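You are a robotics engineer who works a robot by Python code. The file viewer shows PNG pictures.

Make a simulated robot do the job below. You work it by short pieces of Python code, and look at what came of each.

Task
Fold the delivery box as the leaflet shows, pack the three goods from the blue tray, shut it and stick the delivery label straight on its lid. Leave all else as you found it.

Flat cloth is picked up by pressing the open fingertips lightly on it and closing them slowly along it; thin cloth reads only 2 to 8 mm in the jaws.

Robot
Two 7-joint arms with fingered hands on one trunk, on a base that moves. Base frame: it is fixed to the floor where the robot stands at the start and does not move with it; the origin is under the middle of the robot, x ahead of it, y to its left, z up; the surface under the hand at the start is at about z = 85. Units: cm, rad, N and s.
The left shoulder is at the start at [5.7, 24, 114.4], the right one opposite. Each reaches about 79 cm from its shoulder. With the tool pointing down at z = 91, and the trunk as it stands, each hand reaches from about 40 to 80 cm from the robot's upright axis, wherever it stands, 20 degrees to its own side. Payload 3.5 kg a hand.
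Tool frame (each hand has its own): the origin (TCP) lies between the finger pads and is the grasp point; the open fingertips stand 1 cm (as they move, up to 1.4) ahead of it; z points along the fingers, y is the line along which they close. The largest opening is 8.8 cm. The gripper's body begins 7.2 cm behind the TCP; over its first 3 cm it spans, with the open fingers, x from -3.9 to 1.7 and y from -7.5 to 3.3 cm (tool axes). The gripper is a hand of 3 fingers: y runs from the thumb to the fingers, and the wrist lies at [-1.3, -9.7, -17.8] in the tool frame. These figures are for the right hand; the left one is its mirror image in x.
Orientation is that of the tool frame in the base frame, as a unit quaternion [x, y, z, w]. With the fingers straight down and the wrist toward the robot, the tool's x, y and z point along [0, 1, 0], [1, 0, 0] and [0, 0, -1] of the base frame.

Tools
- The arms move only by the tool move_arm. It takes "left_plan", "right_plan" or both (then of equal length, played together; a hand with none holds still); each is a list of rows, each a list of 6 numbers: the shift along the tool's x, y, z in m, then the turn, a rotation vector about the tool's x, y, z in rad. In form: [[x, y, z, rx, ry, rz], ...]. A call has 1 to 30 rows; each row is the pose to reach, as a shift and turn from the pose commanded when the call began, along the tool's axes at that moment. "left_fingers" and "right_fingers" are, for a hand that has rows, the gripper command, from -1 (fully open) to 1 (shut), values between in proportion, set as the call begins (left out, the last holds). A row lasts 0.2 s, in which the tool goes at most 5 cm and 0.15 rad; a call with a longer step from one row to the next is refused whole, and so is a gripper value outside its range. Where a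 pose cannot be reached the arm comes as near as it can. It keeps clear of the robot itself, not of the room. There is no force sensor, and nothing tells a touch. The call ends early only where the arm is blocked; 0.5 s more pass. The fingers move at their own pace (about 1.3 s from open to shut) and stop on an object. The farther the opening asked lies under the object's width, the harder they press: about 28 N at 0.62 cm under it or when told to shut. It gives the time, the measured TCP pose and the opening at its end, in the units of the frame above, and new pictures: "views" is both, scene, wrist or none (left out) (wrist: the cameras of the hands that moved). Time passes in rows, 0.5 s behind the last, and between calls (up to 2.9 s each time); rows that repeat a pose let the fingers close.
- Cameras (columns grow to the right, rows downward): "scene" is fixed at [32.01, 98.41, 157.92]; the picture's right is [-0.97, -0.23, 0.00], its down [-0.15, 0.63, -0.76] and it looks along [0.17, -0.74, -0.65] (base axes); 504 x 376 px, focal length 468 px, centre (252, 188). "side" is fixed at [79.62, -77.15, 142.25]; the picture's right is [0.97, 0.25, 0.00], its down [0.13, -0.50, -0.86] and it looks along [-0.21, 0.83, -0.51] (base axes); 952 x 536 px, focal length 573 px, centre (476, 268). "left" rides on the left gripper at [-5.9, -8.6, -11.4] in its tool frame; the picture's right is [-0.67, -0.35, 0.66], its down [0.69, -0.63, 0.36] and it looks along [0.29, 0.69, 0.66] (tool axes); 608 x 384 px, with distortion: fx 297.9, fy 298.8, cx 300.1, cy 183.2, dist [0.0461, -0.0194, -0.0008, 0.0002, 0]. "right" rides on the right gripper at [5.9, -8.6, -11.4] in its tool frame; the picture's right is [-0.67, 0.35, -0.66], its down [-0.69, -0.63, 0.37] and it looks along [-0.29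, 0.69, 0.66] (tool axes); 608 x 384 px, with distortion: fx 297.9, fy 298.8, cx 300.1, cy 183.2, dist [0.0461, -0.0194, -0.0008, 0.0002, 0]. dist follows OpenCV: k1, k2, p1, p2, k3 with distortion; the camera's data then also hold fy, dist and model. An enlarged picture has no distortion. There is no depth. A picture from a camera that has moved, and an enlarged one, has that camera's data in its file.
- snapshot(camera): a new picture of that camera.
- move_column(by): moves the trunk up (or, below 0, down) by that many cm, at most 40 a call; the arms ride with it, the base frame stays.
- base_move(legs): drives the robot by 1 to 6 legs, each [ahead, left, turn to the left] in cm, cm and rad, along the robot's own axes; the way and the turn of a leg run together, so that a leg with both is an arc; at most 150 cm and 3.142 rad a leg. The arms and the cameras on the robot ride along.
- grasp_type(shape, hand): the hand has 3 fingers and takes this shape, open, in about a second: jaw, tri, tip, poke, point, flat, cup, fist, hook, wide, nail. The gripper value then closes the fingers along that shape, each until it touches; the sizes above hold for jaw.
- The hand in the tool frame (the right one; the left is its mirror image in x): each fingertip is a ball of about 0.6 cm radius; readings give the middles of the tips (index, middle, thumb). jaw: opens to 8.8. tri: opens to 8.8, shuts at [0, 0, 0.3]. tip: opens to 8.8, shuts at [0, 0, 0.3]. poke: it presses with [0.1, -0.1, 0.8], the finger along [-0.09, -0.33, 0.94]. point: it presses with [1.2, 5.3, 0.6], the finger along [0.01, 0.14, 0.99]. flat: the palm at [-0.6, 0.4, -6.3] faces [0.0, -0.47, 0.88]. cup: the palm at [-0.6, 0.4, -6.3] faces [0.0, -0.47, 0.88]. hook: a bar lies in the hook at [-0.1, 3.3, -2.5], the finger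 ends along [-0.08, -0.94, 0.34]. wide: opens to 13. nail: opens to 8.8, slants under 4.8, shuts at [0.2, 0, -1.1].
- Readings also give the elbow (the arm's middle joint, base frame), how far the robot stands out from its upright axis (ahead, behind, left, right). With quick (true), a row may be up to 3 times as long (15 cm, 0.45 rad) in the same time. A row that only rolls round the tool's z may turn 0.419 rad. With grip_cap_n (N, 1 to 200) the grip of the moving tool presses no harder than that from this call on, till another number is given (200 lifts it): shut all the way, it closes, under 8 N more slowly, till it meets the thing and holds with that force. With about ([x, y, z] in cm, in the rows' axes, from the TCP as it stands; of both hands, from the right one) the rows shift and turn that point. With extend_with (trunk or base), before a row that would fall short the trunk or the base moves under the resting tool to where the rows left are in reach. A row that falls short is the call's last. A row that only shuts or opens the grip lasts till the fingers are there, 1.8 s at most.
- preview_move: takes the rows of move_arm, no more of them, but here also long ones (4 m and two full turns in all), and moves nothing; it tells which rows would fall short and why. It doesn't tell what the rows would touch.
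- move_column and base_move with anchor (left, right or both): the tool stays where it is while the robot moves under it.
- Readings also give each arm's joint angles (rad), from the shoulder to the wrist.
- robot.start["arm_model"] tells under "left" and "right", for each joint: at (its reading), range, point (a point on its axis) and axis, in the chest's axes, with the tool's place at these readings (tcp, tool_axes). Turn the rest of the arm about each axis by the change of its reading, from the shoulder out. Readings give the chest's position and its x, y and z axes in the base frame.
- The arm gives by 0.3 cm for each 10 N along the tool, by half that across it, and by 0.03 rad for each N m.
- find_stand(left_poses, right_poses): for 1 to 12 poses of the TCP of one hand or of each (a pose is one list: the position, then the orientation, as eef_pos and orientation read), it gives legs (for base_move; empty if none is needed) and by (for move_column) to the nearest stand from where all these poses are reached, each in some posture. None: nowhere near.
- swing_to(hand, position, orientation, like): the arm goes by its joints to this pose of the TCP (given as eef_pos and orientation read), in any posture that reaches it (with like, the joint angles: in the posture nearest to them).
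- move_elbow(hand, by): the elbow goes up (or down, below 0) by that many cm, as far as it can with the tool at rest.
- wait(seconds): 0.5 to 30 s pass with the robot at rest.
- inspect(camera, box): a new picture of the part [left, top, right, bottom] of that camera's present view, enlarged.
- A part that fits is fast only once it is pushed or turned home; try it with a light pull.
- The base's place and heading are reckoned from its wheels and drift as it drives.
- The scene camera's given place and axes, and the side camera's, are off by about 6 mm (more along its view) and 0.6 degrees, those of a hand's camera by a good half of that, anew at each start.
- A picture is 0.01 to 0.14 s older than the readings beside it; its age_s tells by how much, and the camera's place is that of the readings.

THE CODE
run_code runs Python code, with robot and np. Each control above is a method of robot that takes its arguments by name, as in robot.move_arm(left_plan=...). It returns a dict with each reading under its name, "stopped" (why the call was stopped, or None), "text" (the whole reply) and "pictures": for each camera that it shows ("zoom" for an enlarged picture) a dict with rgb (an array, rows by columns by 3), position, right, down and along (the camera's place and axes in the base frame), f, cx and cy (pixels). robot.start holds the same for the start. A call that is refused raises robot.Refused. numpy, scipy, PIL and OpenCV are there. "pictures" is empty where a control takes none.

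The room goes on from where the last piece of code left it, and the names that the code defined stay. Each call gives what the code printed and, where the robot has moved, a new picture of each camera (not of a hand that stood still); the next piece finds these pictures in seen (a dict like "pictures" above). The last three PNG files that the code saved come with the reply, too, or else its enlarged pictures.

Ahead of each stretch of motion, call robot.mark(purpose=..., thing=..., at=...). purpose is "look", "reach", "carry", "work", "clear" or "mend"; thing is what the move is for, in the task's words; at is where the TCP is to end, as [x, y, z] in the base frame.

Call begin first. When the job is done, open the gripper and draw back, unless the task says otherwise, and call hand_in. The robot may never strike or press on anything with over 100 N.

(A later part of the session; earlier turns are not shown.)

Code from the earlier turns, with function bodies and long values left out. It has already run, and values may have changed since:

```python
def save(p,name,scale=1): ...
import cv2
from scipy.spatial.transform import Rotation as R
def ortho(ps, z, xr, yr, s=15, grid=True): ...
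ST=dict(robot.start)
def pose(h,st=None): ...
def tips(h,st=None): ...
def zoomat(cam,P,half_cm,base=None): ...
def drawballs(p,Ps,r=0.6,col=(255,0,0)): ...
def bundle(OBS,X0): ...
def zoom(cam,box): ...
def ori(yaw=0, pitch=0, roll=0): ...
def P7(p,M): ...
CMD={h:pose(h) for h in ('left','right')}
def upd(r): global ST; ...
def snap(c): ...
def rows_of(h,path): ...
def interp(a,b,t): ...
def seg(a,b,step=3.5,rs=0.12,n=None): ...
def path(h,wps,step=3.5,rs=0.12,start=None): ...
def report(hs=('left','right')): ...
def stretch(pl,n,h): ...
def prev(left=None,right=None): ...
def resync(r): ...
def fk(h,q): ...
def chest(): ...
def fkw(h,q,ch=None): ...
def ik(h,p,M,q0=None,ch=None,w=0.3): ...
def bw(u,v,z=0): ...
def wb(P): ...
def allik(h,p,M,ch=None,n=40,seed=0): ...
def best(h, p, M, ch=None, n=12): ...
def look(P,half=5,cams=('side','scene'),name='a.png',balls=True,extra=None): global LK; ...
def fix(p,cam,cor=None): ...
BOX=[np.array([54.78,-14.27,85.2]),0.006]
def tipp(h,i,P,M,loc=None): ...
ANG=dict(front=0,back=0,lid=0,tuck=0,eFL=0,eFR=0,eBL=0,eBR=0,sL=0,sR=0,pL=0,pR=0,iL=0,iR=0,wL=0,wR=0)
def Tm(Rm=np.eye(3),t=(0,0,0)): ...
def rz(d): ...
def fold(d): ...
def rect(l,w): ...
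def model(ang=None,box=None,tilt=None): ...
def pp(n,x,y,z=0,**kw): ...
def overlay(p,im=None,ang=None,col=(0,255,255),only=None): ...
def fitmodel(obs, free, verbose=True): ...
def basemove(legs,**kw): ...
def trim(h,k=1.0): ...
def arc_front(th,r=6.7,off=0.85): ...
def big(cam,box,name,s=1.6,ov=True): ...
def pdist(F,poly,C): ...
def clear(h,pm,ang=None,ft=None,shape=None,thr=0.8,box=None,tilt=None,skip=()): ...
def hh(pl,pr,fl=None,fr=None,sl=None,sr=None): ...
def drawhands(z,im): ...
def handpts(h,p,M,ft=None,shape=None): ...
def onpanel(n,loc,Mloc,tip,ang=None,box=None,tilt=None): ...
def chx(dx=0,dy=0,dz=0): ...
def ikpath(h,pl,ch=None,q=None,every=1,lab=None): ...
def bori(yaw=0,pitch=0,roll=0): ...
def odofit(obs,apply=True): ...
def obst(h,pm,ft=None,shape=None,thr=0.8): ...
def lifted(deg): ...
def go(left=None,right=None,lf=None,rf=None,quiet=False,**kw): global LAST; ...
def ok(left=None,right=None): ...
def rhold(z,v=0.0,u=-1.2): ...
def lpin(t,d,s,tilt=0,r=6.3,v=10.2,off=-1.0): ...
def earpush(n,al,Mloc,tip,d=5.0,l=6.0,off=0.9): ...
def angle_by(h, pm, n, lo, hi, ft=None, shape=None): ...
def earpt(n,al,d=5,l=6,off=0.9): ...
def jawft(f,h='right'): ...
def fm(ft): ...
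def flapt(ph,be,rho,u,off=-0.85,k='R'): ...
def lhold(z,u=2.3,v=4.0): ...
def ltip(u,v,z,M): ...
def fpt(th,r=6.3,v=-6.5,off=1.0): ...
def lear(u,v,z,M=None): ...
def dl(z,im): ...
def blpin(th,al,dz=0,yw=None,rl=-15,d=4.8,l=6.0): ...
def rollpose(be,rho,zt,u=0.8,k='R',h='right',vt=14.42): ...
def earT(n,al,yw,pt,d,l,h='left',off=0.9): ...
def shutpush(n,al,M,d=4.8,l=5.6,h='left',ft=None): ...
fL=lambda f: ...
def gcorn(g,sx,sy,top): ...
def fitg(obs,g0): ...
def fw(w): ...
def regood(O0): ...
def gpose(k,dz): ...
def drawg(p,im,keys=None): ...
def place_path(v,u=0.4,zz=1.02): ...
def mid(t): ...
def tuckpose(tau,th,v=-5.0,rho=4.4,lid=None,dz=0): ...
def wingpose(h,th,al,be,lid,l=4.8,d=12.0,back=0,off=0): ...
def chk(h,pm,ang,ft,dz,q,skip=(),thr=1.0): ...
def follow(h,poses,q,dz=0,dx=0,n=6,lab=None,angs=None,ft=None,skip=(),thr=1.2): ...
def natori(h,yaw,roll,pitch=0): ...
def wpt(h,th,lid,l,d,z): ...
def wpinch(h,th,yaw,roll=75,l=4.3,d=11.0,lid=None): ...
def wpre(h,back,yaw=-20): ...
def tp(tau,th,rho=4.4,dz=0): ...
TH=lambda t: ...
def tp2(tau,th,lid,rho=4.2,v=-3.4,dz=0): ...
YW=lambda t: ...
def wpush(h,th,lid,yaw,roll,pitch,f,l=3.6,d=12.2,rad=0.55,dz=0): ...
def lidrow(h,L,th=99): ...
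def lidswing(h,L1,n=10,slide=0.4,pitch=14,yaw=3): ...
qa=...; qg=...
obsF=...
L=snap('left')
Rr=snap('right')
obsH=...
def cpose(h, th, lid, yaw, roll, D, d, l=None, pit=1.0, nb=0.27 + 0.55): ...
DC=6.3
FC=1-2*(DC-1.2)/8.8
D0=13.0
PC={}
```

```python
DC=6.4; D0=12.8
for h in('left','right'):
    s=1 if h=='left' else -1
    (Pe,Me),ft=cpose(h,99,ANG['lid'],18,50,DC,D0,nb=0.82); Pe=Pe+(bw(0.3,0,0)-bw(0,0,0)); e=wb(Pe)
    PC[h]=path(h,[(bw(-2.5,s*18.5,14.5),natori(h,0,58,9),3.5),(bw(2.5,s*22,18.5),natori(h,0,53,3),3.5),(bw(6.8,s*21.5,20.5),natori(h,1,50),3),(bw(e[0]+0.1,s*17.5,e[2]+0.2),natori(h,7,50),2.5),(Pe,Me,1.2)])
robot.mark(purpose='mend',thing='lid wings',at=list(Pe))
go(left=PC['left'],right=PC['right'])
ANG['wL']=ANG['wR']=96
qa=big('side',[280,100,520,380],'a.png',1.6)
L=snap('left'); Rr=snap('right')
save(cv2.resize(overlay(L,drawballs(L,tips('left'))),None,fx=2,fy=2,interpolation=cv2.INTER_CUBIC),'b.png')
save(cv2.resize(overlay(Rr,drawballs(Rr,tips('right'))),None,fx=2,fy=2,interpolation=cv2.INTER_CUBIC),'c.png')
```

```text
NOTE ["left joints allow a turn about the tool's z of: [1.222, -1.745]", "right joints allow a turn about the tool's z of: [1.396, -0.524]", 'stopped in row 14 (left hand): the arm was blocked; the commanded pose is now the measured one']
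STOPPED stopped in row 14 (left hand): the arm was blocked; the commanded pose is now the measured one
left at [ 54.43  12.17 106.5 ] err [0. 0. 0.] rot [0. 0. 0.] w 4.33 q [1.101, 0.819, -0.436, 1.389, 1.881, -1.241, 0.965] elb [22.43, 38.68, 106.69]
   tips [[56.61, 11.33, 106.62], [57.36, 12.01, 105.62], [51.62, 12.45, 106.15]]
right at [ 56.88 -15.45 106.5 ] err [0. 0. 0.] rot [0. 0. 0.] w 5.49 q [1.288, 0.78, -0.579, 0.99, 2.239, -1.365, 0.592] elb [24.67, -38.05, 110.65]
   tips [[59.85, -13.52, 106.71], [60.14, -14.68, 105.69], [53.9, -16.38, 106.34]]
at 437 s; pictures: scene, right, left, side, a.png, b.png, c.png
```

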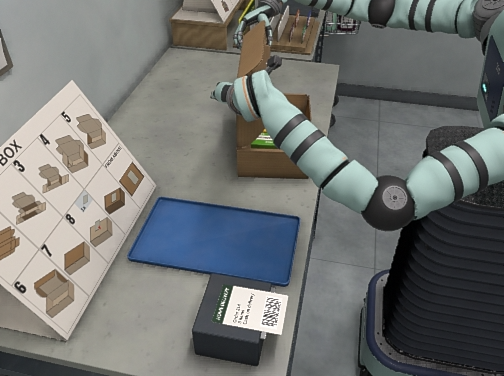

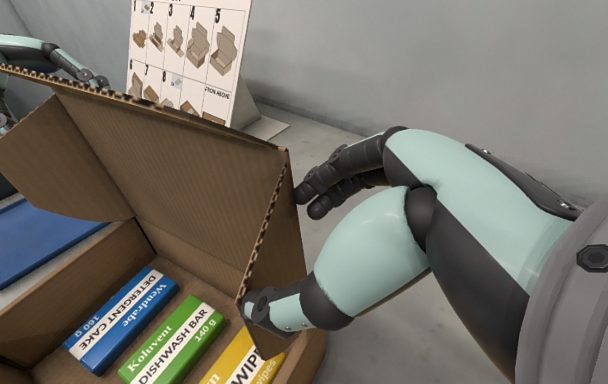

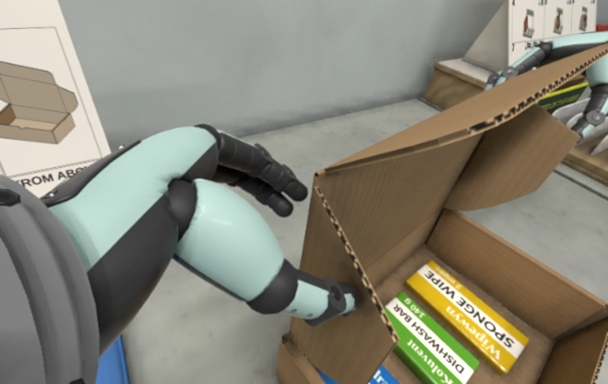

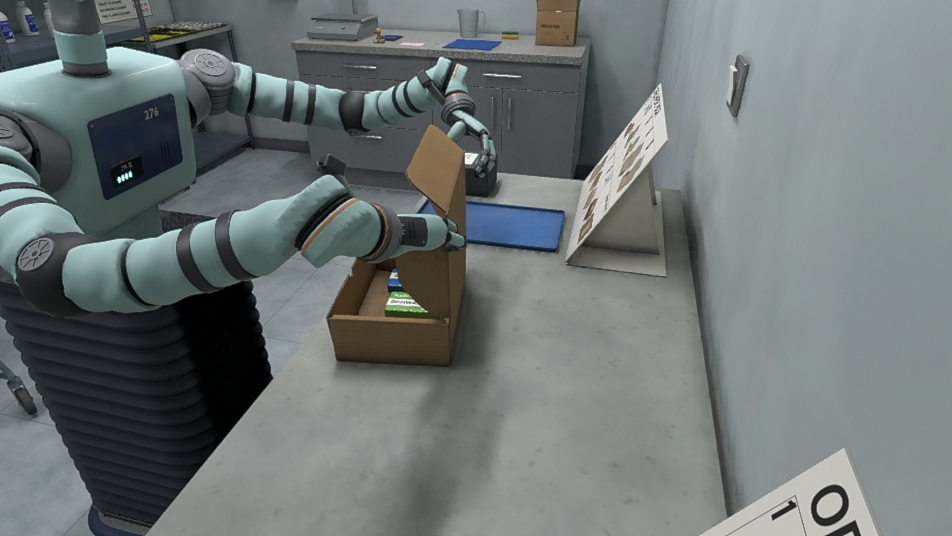

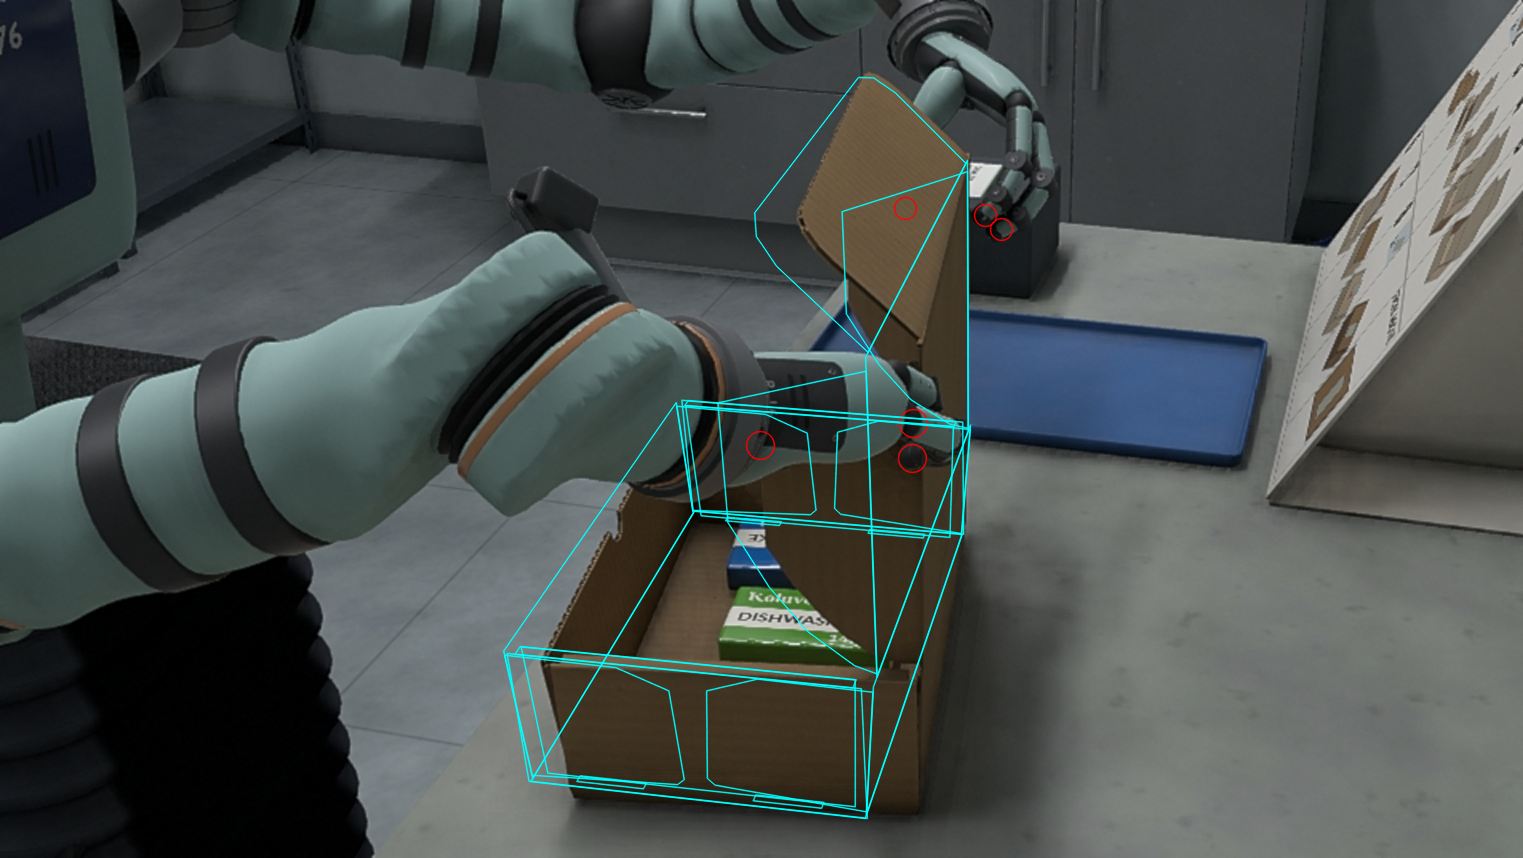

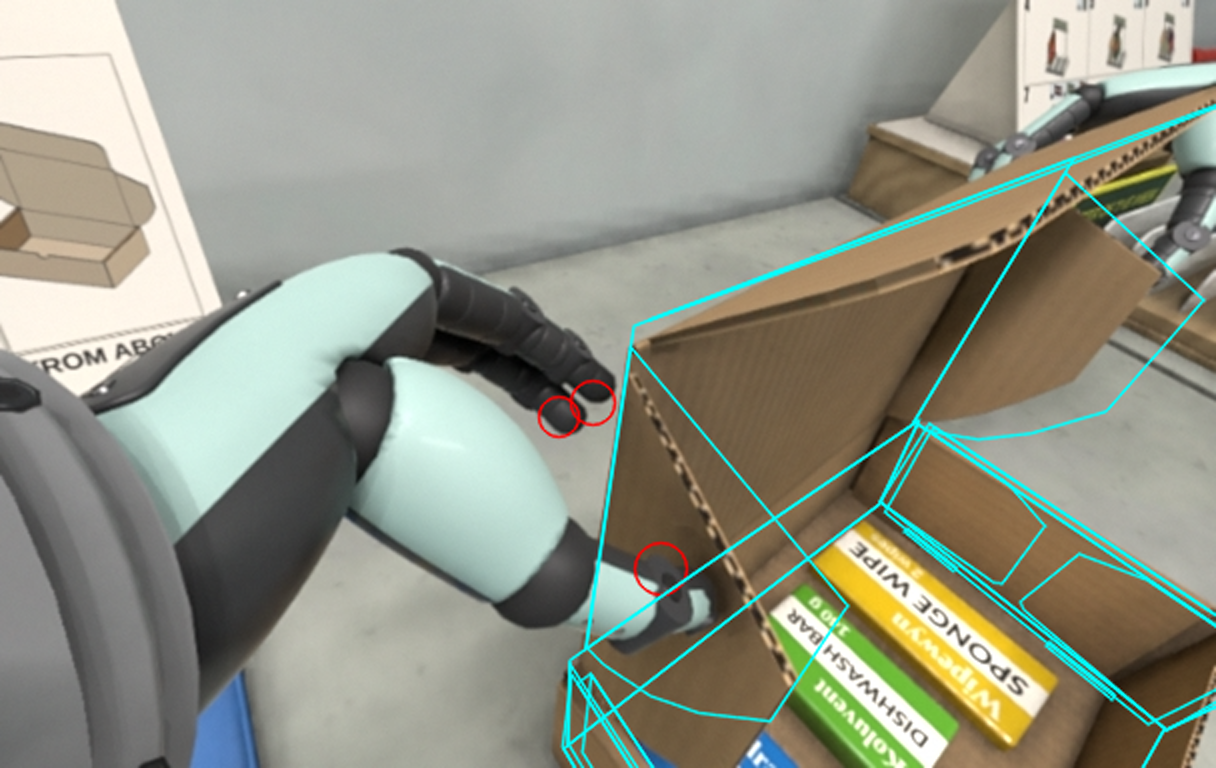

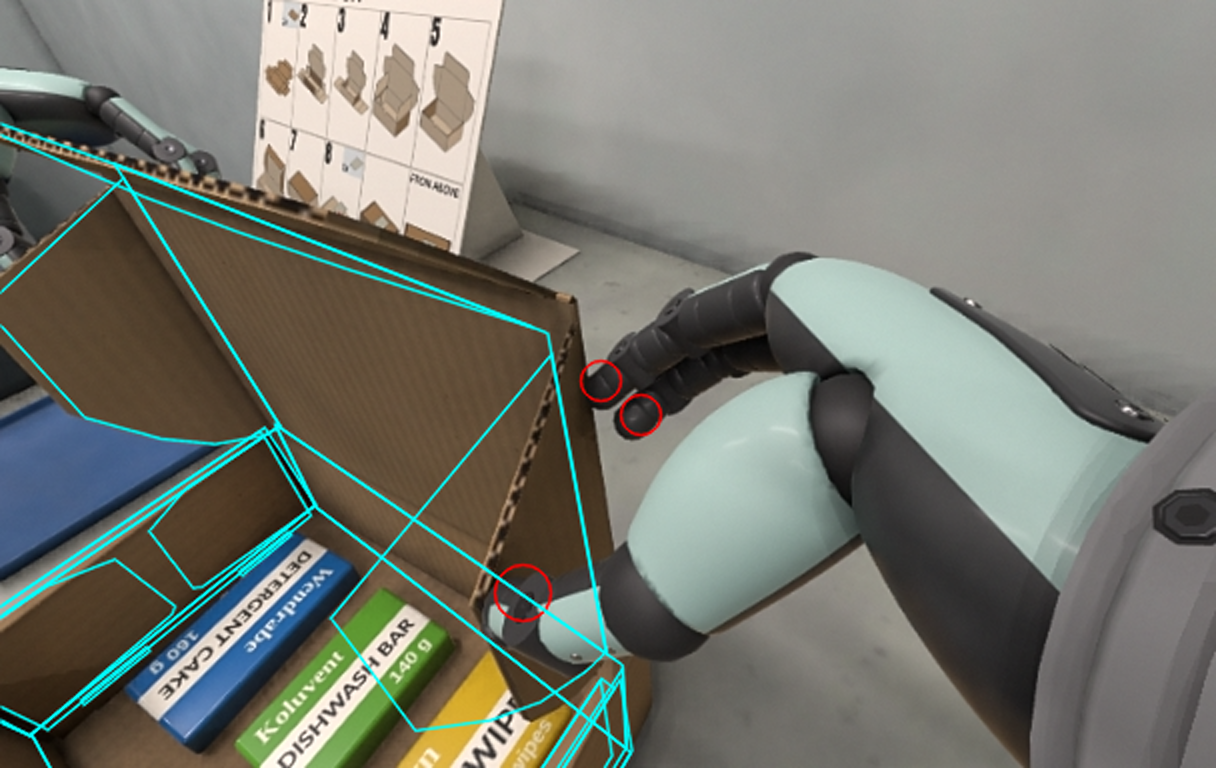

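```python
print(ST['left_fingertips'],ST['right_fingertips'])
r=robot.wait(seconds=0.5); upd(r); report()
print(ST['left_fingertips'],ST['right_fingertips'])
qa=big('side',[280,100,520,380],'a.png',1.6,ov=False)
qg=big('scene',[195,10,345,195],'b.png',2.6,ov=False)
L=snap('left'); Rr=snap('right')
save(np.hstack([cv2.resize(drawballs(L,np.vstack([tips('left'),tips('right')])),None,fx=1.5,fy=1.5,interpolation=cv2.INTER_CUBIC),cv2.resize(drawballs(Rr,np.vstack([tips('left'),tips('right')])),None,fx=1.5,fy=1.5,interpolation=cv2.INTER_CUBIC)]),'c.png')
```

```text
[[-0.37, 2.29, 0.27], [0.91, 2.91, 0.31], [0.12, -2.82, 0.38]] [[0.67, 3.45, 0.47], [-0.88, 3.33, 0.22], [-0.03, -3.12, 0.22]]
left at [ 54.21  11.95 106.3 ] err [-0.22 -0.22 -0.2 ] rot [ 0.001  0.001 -0.008] w 5.2 q [1.103, 0.813, -0.436, 1.384, 1.89, -1.248, 0.956] elb [22.42, 38.65, 106.74]
   tips [[57.26, 10.72, 106.44], [57.4, 11.62, 105.42], [50.91, 12.44, 106.19]]
right at [ 56.72 -15.32 106.53] err [-0.16  0.13  0.03] rot [ 0.003 -0.001  0.006] w 5.49 q [1.288, 0.777, -0.578, 0.988, 2.244, -1.372, 0.586] elb [24.99, -37.86, 110.7]
   tips [[59.52, -13.67, 106.6], [59.98, -14.53, 105.72], [53.55, -16.32, 106.37]]
[[-0.51, 3.22, 0.42], [0.85, 3.19, 0.38], [-0.01, -3.33, 0.15]] [[0.42, 3.2, 0.39], [-0.88, 3.33, 0.22], [-0.01, -3.32, 0.23]]
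at 437 s; pictures: scene, right, side, a.png, b.png, c.png
```

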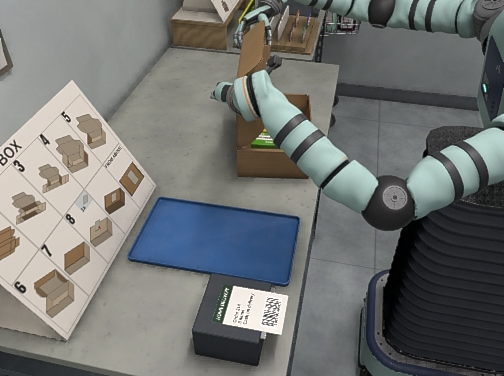

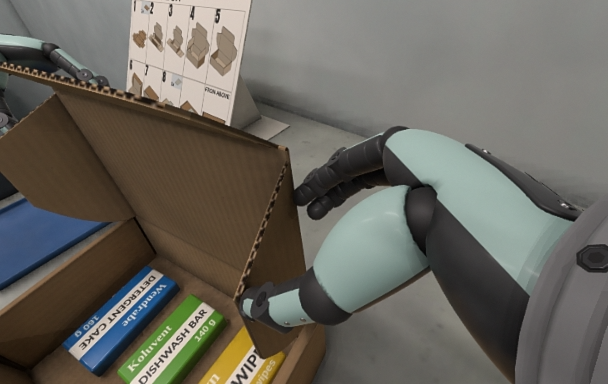

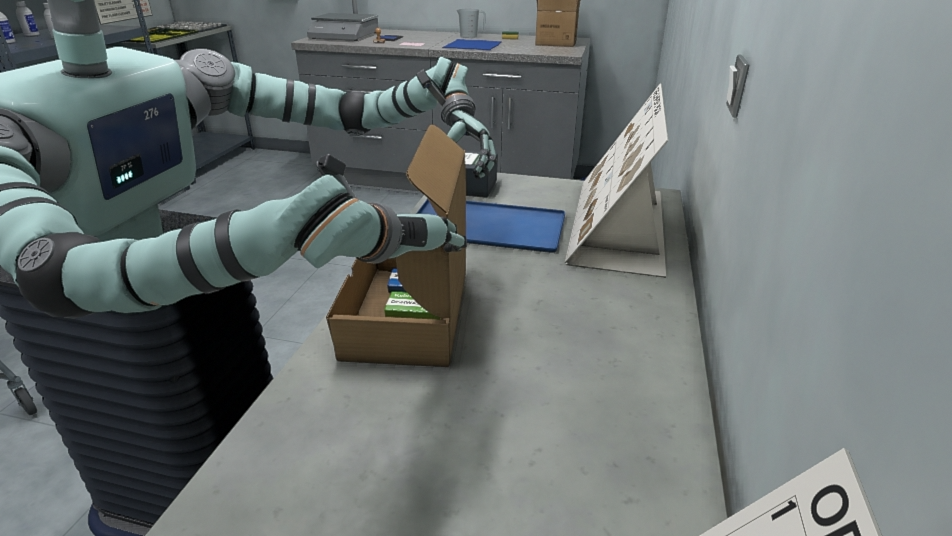

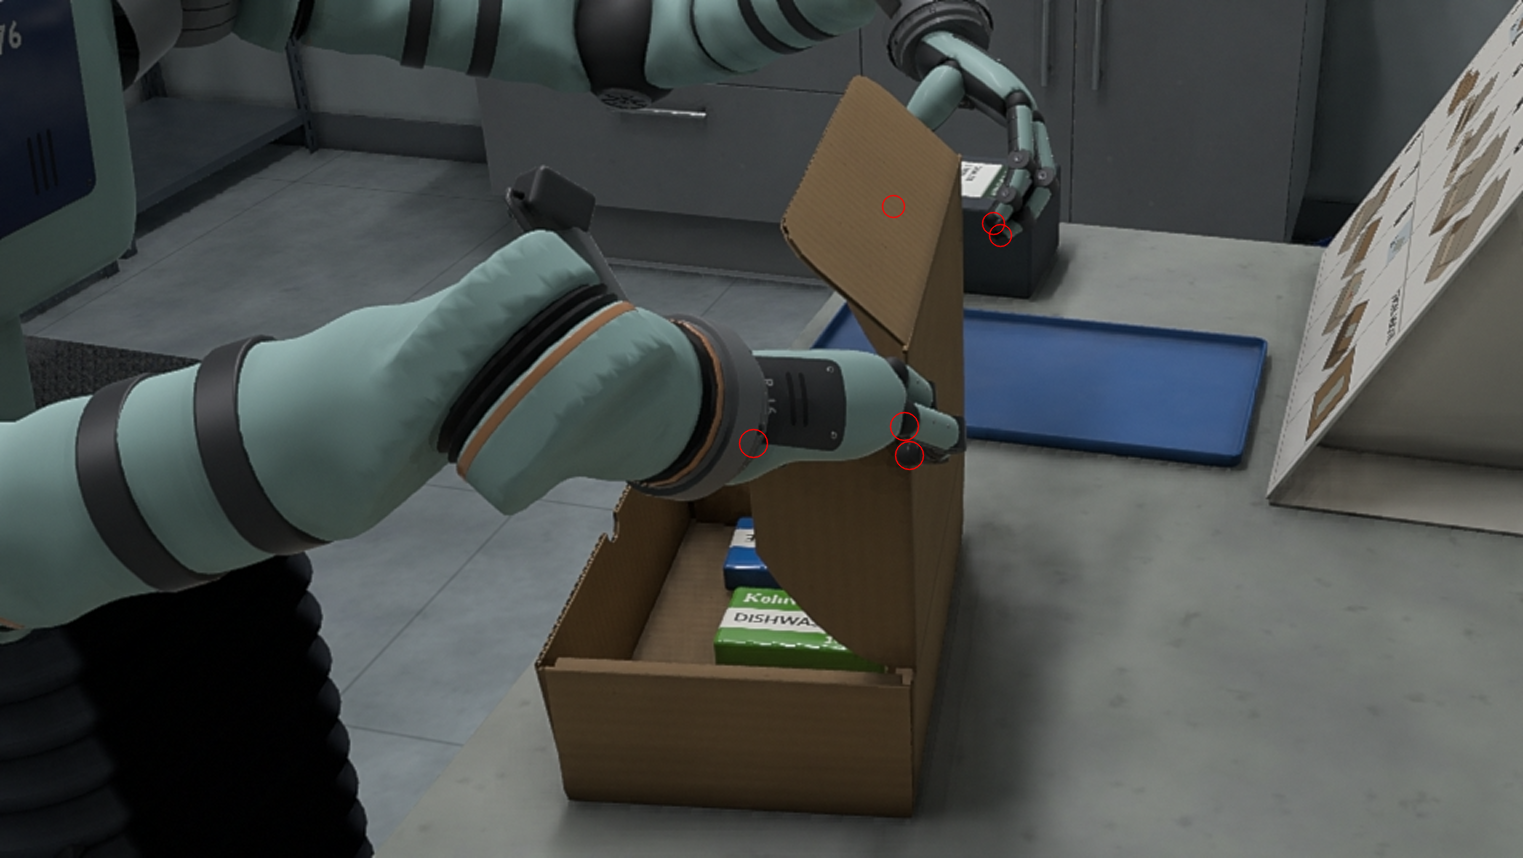

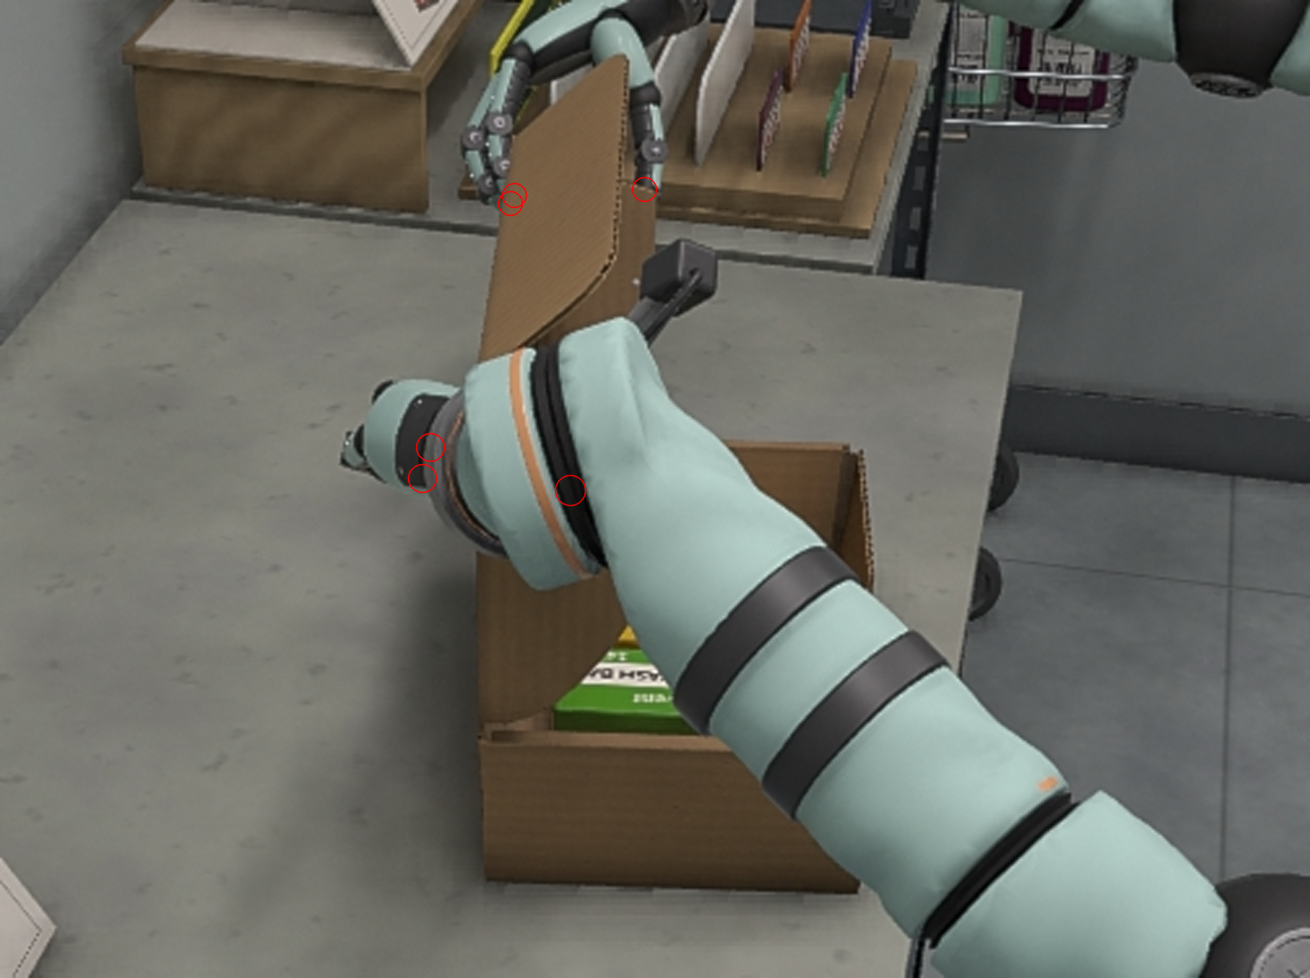

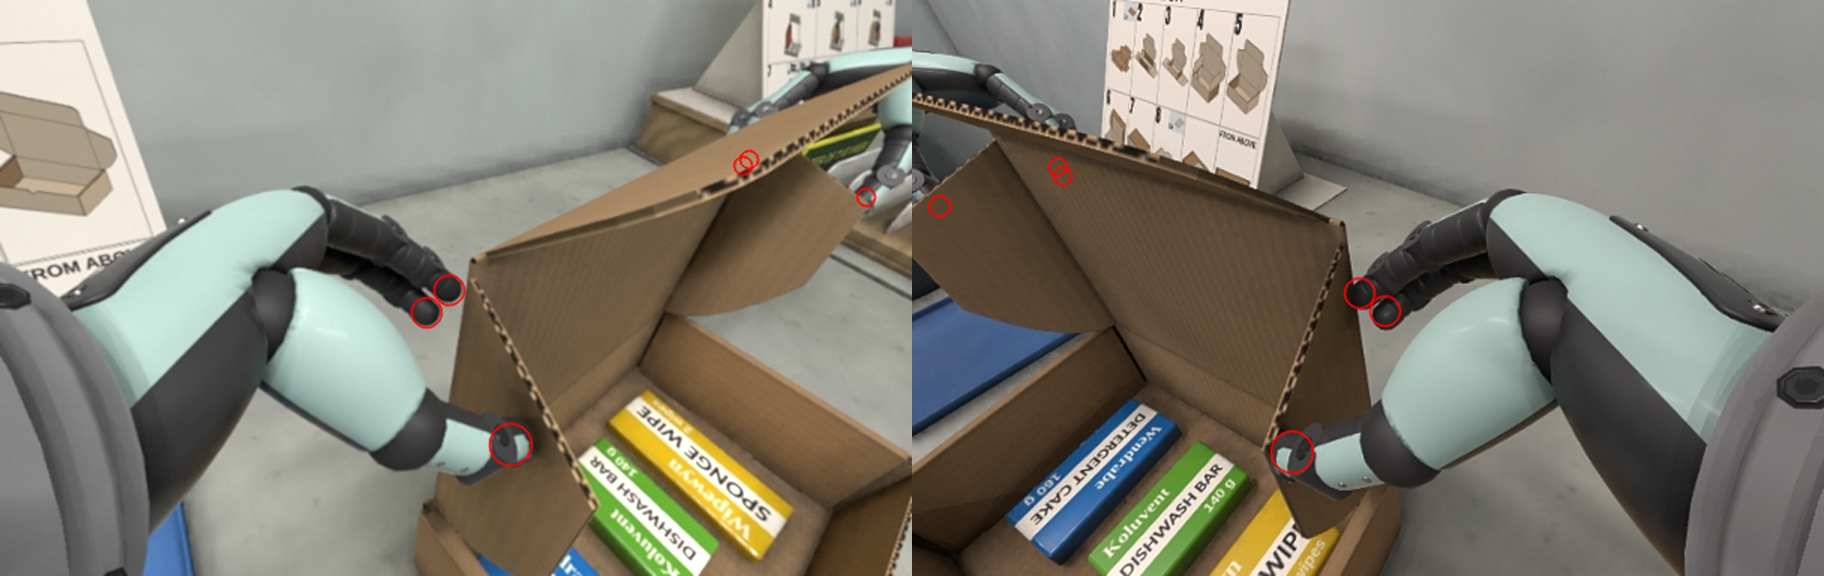

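```python
B1=[BOX[0].copy(),BOX[1]]
def l15(x,y): return (x/1.5,y/1.5)
def r15(x,y): return ((x-912)/1.5,y/1.5)
obsF=[(qa,(568,799),'base',(-8.75,-13.8,-0.25)),(qa,(914,817),'base',(8.75,-13.8,-0.25)),(qa,(963,538),'base',(8.75,13.8,-0.25)),(qa,(906,348),'lid',(16.75,-12.3,-0.13)),(qa,(959,157),'lid',(16.75,12.3,-0.13)),(qa,(538,666),'front',(7.85,13.3,-0.13)),(qa,(757,552),'wR',(7,7.4,-0.13)),
(qg,(486,881),'base',(8.75,13.8,-0.25)),(qg,(859,893),'base',(-8.75,13.8,-0.25)),(qg,(862,452),'front',(7.85,13.3,-0.13))]
obsH=[(L,l15(475,261),'lid',(16.75,12.5,-0.13)),(L,l15(593,507),'wL',(7,-13.6,-0.13)),(L,l15(474,283),'wL',(0,-16.1,-0.13)),(L,l15(812,279),'wR',(7,7.4)),(L,l15(802,156),'wR',(0,16.1)),(L,l15(665,314),'lid',(0.1,-12.5)),
(Rr,r15(1340,223),'lid',(16.75,-12.5,-0.13)),(Rr,r15(1338,247),'wR',(0,16.1,-0.13)),(Rr,r15(1266,456),'wR',(7,13.6,-0.13)),(Rr,r15(1298,536),'wR',(7,7.4,-0.13)),(Rr,r15(997,143),'wL',(0,-16.1)),(Rr,r15(956,303),'wL',(7,-7.4)),(Rr,r15(1118,321),'lid',(0.1,12.5))]
fitmodel(obsF+obsH,['xy','yaw','lid','wL','wR'])
def where():
    F=model()[0]
    for h,n in(('left','wL'),('right','wR')):
        T=tips(h); print(h,'fingers(lid d,v,n)',np.round((T[:2]-F['lid'][:3,3])@F['lid'][:3,:3],2).tolist(),'thumb(l,d,n)',np.round((T[2]-F[n][:3,3])@F[n][:3,:3],2))
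where()
for h in('left','right'): print(h,np.round(PC[h][-1][0],2),[np.round(x[0],2).tolist() for x in PC[h][-5:-1]])
```

```text
BOX [array([48.453, -2.292, 85.2  ]), np.float64(0.15954779745736056)] tilt [0 0] {'lid': 6.9, 'wL': 77.7, 'wR': 77.9} res [-0.45  0.11 -0.4   0.28  0.11 -0.38 -0.44  0.18 -0.05  0.07 -0.26 -0.13 -0.25  0.25 -0.15  0.06  0.01  0.26  0.17 -0.12  0.03 -0.06  0.03  0.46 -0.06 -0.17
 -0.03  0.42 -1.59 -1.93 -0.27 -0.56 -0.27  0.15 -0.05 -0.07 -0.28  0.38  0.13  0.36 -0.48 -0.36  0.32  0.25  0.15 -0.2 ]
left fingers(lid d,v,n) [[13.29, 11.45, -2.05], [12.26, 12.32, -2.29]] thumb(l,d,n) [  4.21 -13.29  -0.77]
right fingers(lid d,v,n) [[13.52, -12.99, -0.42], [12.63, -13.91, -0.7]] thumb(l,d,n) [ 6.23 13.55 -0.88]
left [ 54.02  10.03 106.  ] [[53.69, 14.69, 106.16], [53.77, 13.52, 106.12], [53.85, 12.36, 106.08], [53.94, 11.19, 106.04]]
right [ 56.1  -13.19 106.  ] [[56.6, -17.84, 106.16], [56.48, -16.68, 106.12], [56.35, -15.52, 106.08], [56.23, -14.36, 106.04]]
at 437 s; pictures: none, as the robot has not moved
```

```python
def thpose(h,th,lid,l,d,yaw,roll,pitch,rad=0.55):
    M=natori(h,yaw,roll,pitch); t=np.array([0,-3.33,0.2]); P=wpt(h,th,lid,l,d,-0.27-rad); return (P-M@t,M)
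FTC={h:np.array([[0.5*s,3.2,0.38],[-0.87*s,3.25,0.3],[0,-3.33,0.2]]) for h,s in(('left',-1),('right',1))}
LID=ANG['lid']
RW={'right':[(73,5.7,13.2,10,50,3),(66,5.0,12.6,10,50,7),(63,4.6,12.1,11,50,11),(72,4.5,11.9,12,50,14),(82,4.4,11.9,13,50,16),(91,4.3,11.9,14,50,17),(99,4.2,11.9,15,50,18)],
    'left':[(74,4.25,13.0,17,50,3),(69,4.35,12.5,17,50,7),(66,4.4,12.1,16,50,11),(72,4.4,11.9,16,50,14),(82,4.35,11.9,16,50,16),(91,4.3,11.9,15,50,17),(99,4.2,11.9,15,50,18)]}
PC={}
for h,n in(('left','wL'),('right','wR')):
    PC[h]=[thpose(h,t,LID,l,d,y,r,p) for t,l,d,y,r,p in RW[h]]
    q=None; print(h,np.round(wb(CMD[h][0]),2),np.round(np.degrees(R.from_matrix(PC[h][0][1]@CMD[h][1].T).as_rotvec()),1))
    for pm,row in zip(PC[h],RW[h]):
        F=model({n:row[0]})[0]; T=FTC[h]@pm[1].T+pm[0]; q,e=ik(h,pm[0],pm[1],q); J=fkw(h,q)[2]
        print('  ',np.round(wb(pm[0]),2),'f',np.round((T[:2]-F['lid'][:3,3])@F['lid'][:3,:3],1).tolist(),'wd %.1f'%np.linalg.norm(J[5]-J[1]),clear(h,pm,{n:row[0]},FTC[h],thr=1.5))
print(ok(left=PC['left'],right=PC['right']))
```

```text
left [ 8.2  13.33 21.3 ] [ 0.3 -2.6  2.2]
   [ 8.09 13.63 21.  ] f [[13.3, 12.1, -2.2], [12.3, 13.0, -2.6]] wd 48.0 tip0-lid 1.4, th-wL 0.6, tip2-wL -0.0
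   [ 8.17 14.   20.73] f [[13.3, 12.5, -2.3], [12.3, 13.4, -2.7]] wd 47.4 tip0-lid 1.5, th-wL 0.6, tip2-wL -0.0
   [ 8.24 14.27 20.56] f [[13.3, 12.8, -2.4], [12.3, 13.7, -2.8]] wd 46.6 th-wL 0.5, tip2-wL -0.0
   [ 7.96 13.87 20.51] f [[13.4, 12.4, -2.0], [12.5, 13.3, -2.5]] wd 45.9 tip0-lid 1.2, tip0-wL 1.4, th-wL 0.5, tip2-wL -0.0
   [ 7.66 13.15 20.61] f [[13.6, 11.7, -1.7], [12.7, 12.6, -2.3]] wd 45.4 f0-lid 1.1, tip0-lid 0.9, tip1-lid 1.4, f0-wL 1.4, tip0-wL 1.3, th-wL 0.5, tip2-wL -0.0
   [ 7.54 12.53 20.66] f [[13.7, 11.1, -1.6], [12.8, 12.0, -2.1]] wd 44.9 f0-lid 1.0, tip0-lid 0.8, tip1-lid 1.3, f0-wL 1.4, th-wL 0.6, tip2-wL -0.0
   [ 7.56 11.94 20.71] f [[13.8, 10.5, -1.6], [12.9, 11.4, -2.2]] wd 44.8 f0-lid 1.0, tip0-lid 0.8, tip1-lid 1.3, th-wL 0.5, tip2-wL -0.0
right [  6.23 -14.33  21.3 ] [ 0.7 -2.9 -1. ]
   [  6.81 -14.52  21.15] f [[13.5, -13.4, -1.1], [12.5, -14.3, -1.4]] wd 54.5 f0-lid 1.3, tip0-lid 0.6, f0-wR 1.3, tip0-wR 0.6, tip1-wR 1.4, th-wR 0.6, tip2-wR -0.0
   [  7.78 -14.86  20.82] f [[13.4, -13.7, -2.1], [12.4, -14.6, -2.4]] wd 54.9 th-wR 0.5, tip2-wR -0.0
   [  8.25 -14.83  20.56] f [[13.3, -13.6, -2.5], [12.4, -14.5, -2.9]] wd 55.0 th-wR 0.5, tip2-wR -0.0
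   [  7.91 -14.13  20.52] f [[13.4, -12.9, -2.1], [12.5, -13.8, -2.5]] wd 54.4 tip0-lid 1.3, tip0-wR 1.4, th-wR 0.5, tip2-wR -0.0
   [  7.65 -13.32  20.61] f [[13.6, -12.0, -1.8], [12.7, -12.9, -2.3]] wd 53.9 f0-lid 1.1, tip0-lid 0.9, tip1-lid 1.5, f0-wR 1.4, tip0-wR 1.2, th-wR 0.6, tip2-wR -0.0
   [  7.55 -12.59  20.66] f [[13.7, -11.2, -1.6], [12.8, -12.1, -2.2]] wd 53.8 f0-lid 1.0, tip0-lid 0.8, tip1-lid 1.3, f0-wR 1.4, tip0-wR 1.5, th-wR 0.6, tip2-wR -0.0
   [  7.56 -11.94  20.71] f [[13.8, -10.5, -1.6], [12.9, -11.4, -2.2]] wd 53.8 f0-lid 1.0, tip0-lid 0.8, tip1-lid 1.3, th-wR 0.5, tip2-wR -0.0
every row is in reach
left fingertips at the last pose, as now bent (base frame): [[56.7, 9.4, 107.0], [57.2, 10.4, 106.0], [50.7, 10.7, 104.8]]
right fingertips at the last pose, as now bent (base frame): [[60.2, -10.8, 106.8], [60.9, -11.5, 106.1], [54.8, -13.8, 104.7]]
True
at 437 s; pictures: scene, side
```

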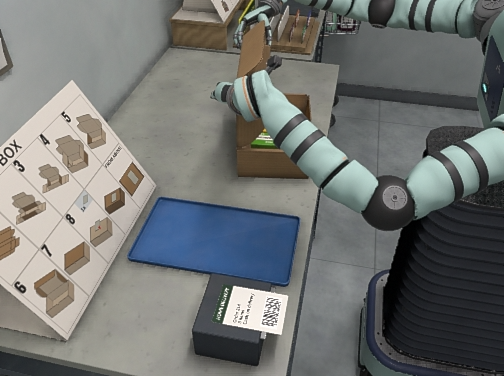

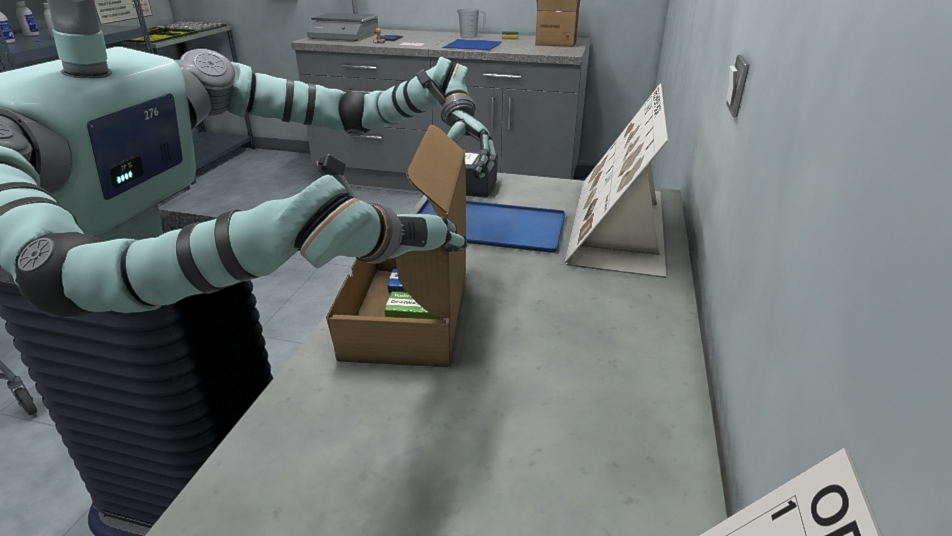

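```python
for h in PC: PC[h]=[thpose(h,t,6.0,l-0.1,d,y,r,p) for t,l,d,y,r,p in RW[h]]
robot.mark(purpose='mend',thing='lid wings',at=list(PC['right'][-1][0]))
go(left=PC['left'][:5],right=PC['right'][:5])
ANG['wL']=ANG['wR']=80; ANG['lid']=6
def handviews(name='c.png',ov=True,s=1.5):
    global L,Rr
    L=snap('left'); Rr=snap('right'); T=np.vstack([tips('left'),tips('right')]); out=[]
    for P in(L,Rr):
        im=drawballs(P,T); im=overlay(P,im) if ov else im
        out.append(cv2.resize(im,None,fx=s,fy=s,interpolation=cv2.INTER_CUBIC))
    save(np.hstack(out),name)
qa=big('side',[280,100,520,380],'a.png',1.6)
handviews('b.png')
```

```text
NOTE ["left joints allow a turn about the tool's z of: [1.571, -2.094]", "right joints allow a turn about the tool's z of: [1.745, -0.524]"]
left at [ 54.08  11.77 105.85] err [-0.13 -0.17 -0.03] rot [ 0.005 -0.001 -0.007] w 5.46 q [0.962, 0.815, -0.384, 1.588, 1.583, -1.011, 0.883] elb [20.22, 39.76, 103.4]
   tips [[57.05, 10.69, 106.77], [57.4, 11.64, 105.86], [50.9, 12.09, 104.63]]
right at [ 58.23 -14.01 105.9 ] err [-0.17  0.16  0.01] rot [ 0.    -0.     0.007] w 5.26 q [1.197, 0.717, -0.468, 1.038, 2.155, -1.19, 0.274] elb [24.27, -37.74, 107.37]
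   tips [[60.83, -12.41, 106.83], [61.45, -13.08, 105.98], [55.24, -15.18, 104.83]]
at 439 s; pictures: scene, right, left, side, a.png, b.png
```

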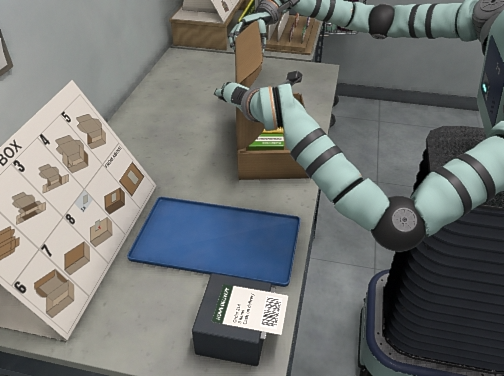

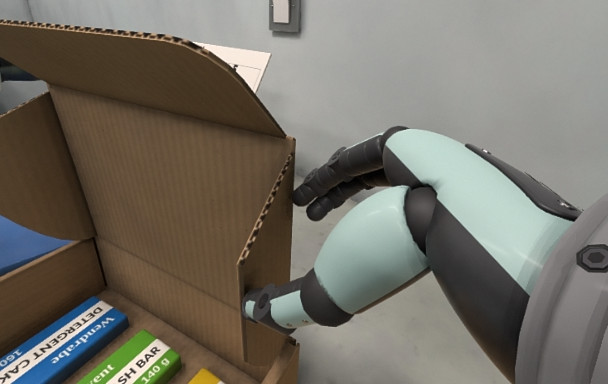

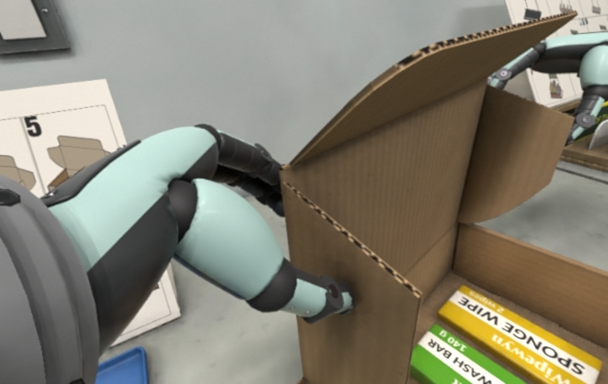

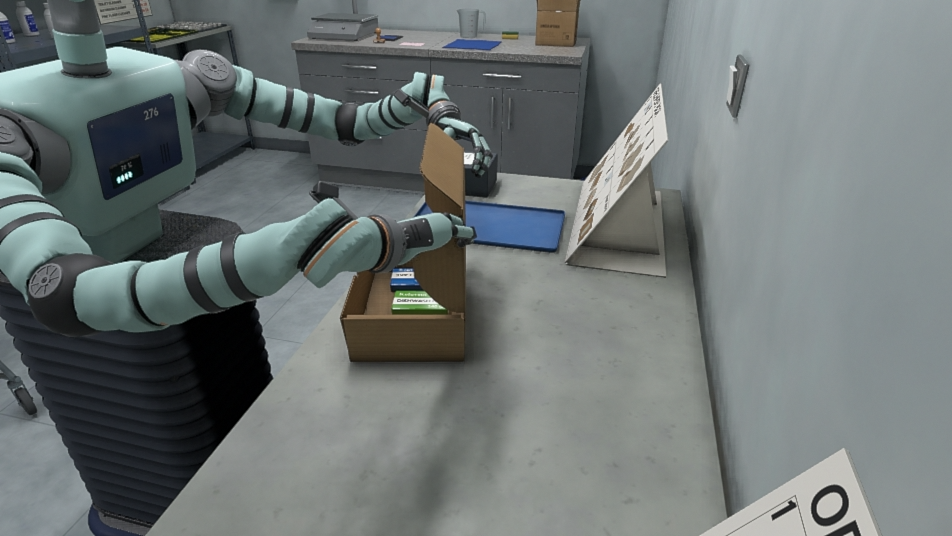

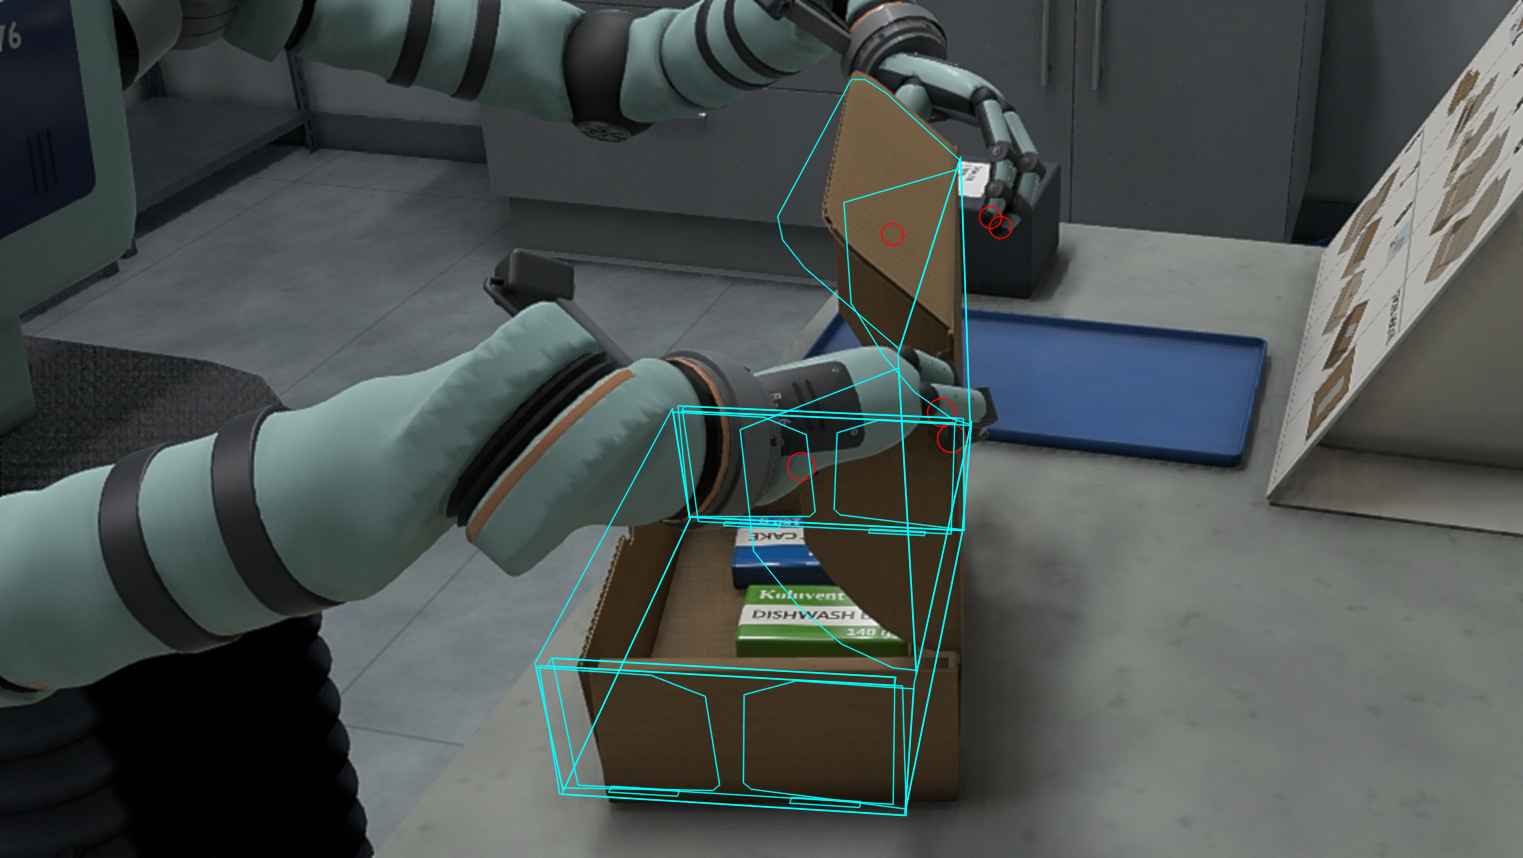

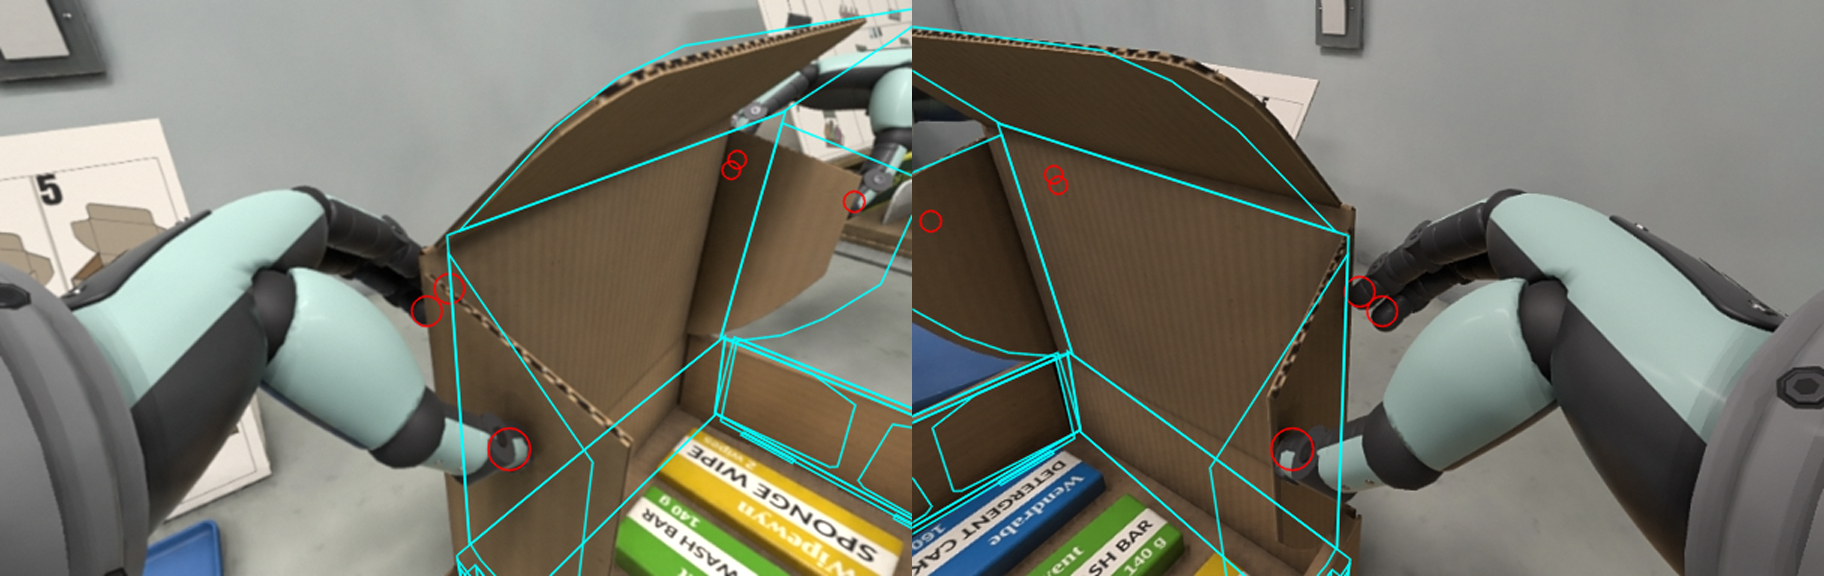

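```python
obsF=[(qa,(611,802),'base',(-8.75,-13.8,-0.25)),(qa,(958,800),'base',(8.75,-13.8,-0.25)),(qa,(953,333),'lid',(16.75,-12.3,-0.13)),(qa,(955,151),'lid',(16.75,12.3,-0.13)),(qa,(580,668),'front',(7.85,13.3,-0.13)),(qa,(806,541),'wR',(7,7.4,-0.13))]
obsH=[(L,l15(423,254),'lid',(16.75,12.5,-0.13)),(L,l15(629,441),'wL',(7,-13.6,-0.13)),(L,l15(427,274),'wL',(0,-16.1,-0.13)),(L,l15(826,275),'wR',(7,7.4)),(L,l15(861,175),'wR',(7,13.6)),(L,l15(729,131),'wR',(0,16.1)),(L,l15(688,334),'lid',(0.1,-12.5)),
(Rr,r15(1352,208),'lid',(16.75,-12.5,-0.13)),(Rr,r15(1351,232),'wR',(0,16.1,-0.13)),(Rr,r15(1272,396),'wR',(7,13.6,-0.13)),(Rr,r15(1279,540),'wR',(7,7.4,-0.13)),(Rr,r15(985,138),'wL',(0,-16.1)),(Rr,r15(1056,355),'lid',(0.1,12.5))]
fitmodel(obsF+obsH,['xy','yaw','lid','wL','wR']); where(); print(np.degrees(BOX[1]))
print(ST['left_fingertips'],ST['right_fingertips'])
```

```text
BOX [array([49.234, -1.658, 85.2  ]), np.float64(0.2653359355751273)] tilt [0 0] {'lid': 5.7, 'wL': 95.6, 'wR': 78.9} res [-0.37  0.33 -0.13  0.28  0.16  0.27  0.18 -0.08 -0.11  0.13  0.13  0.25 -0.2  -0.09  0.23  0.15 -0.27 -0.03  0.08 -0.03  0.22  0.1   0.07 -0.4  -0.47  0.09
  0.    0.01  0.07 -0.23 -0.05  0.03 -0.06 -0.08 -0.15 -0.36 -0.03 -0.39]
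left fingers(lid d,v,n) [[13.66, 9.87, -1.8], [12.73, 10.69, -2.37]] thumb(l,d,n) [  3.76 -11.64  -0.7 ]
right fingers(lid d,v,n) [[13.77, -13.42, 0.61], [12.91, -14.23, 0.2]] thumb(l,d,n) [ 7.06 11.9  -0.78]
15.20262926160991
[[-0.51, 3.22, 0.42], [0.85, 3.19, 0.38], [0.15, -3.4, 0.32]] [[0.37, 3.16, 0.27], [-0.87, 3.23, 0.27], [-0.06, -3.38, 0.18]]
at 439 s; pictures: none, as the robot has not moved
```

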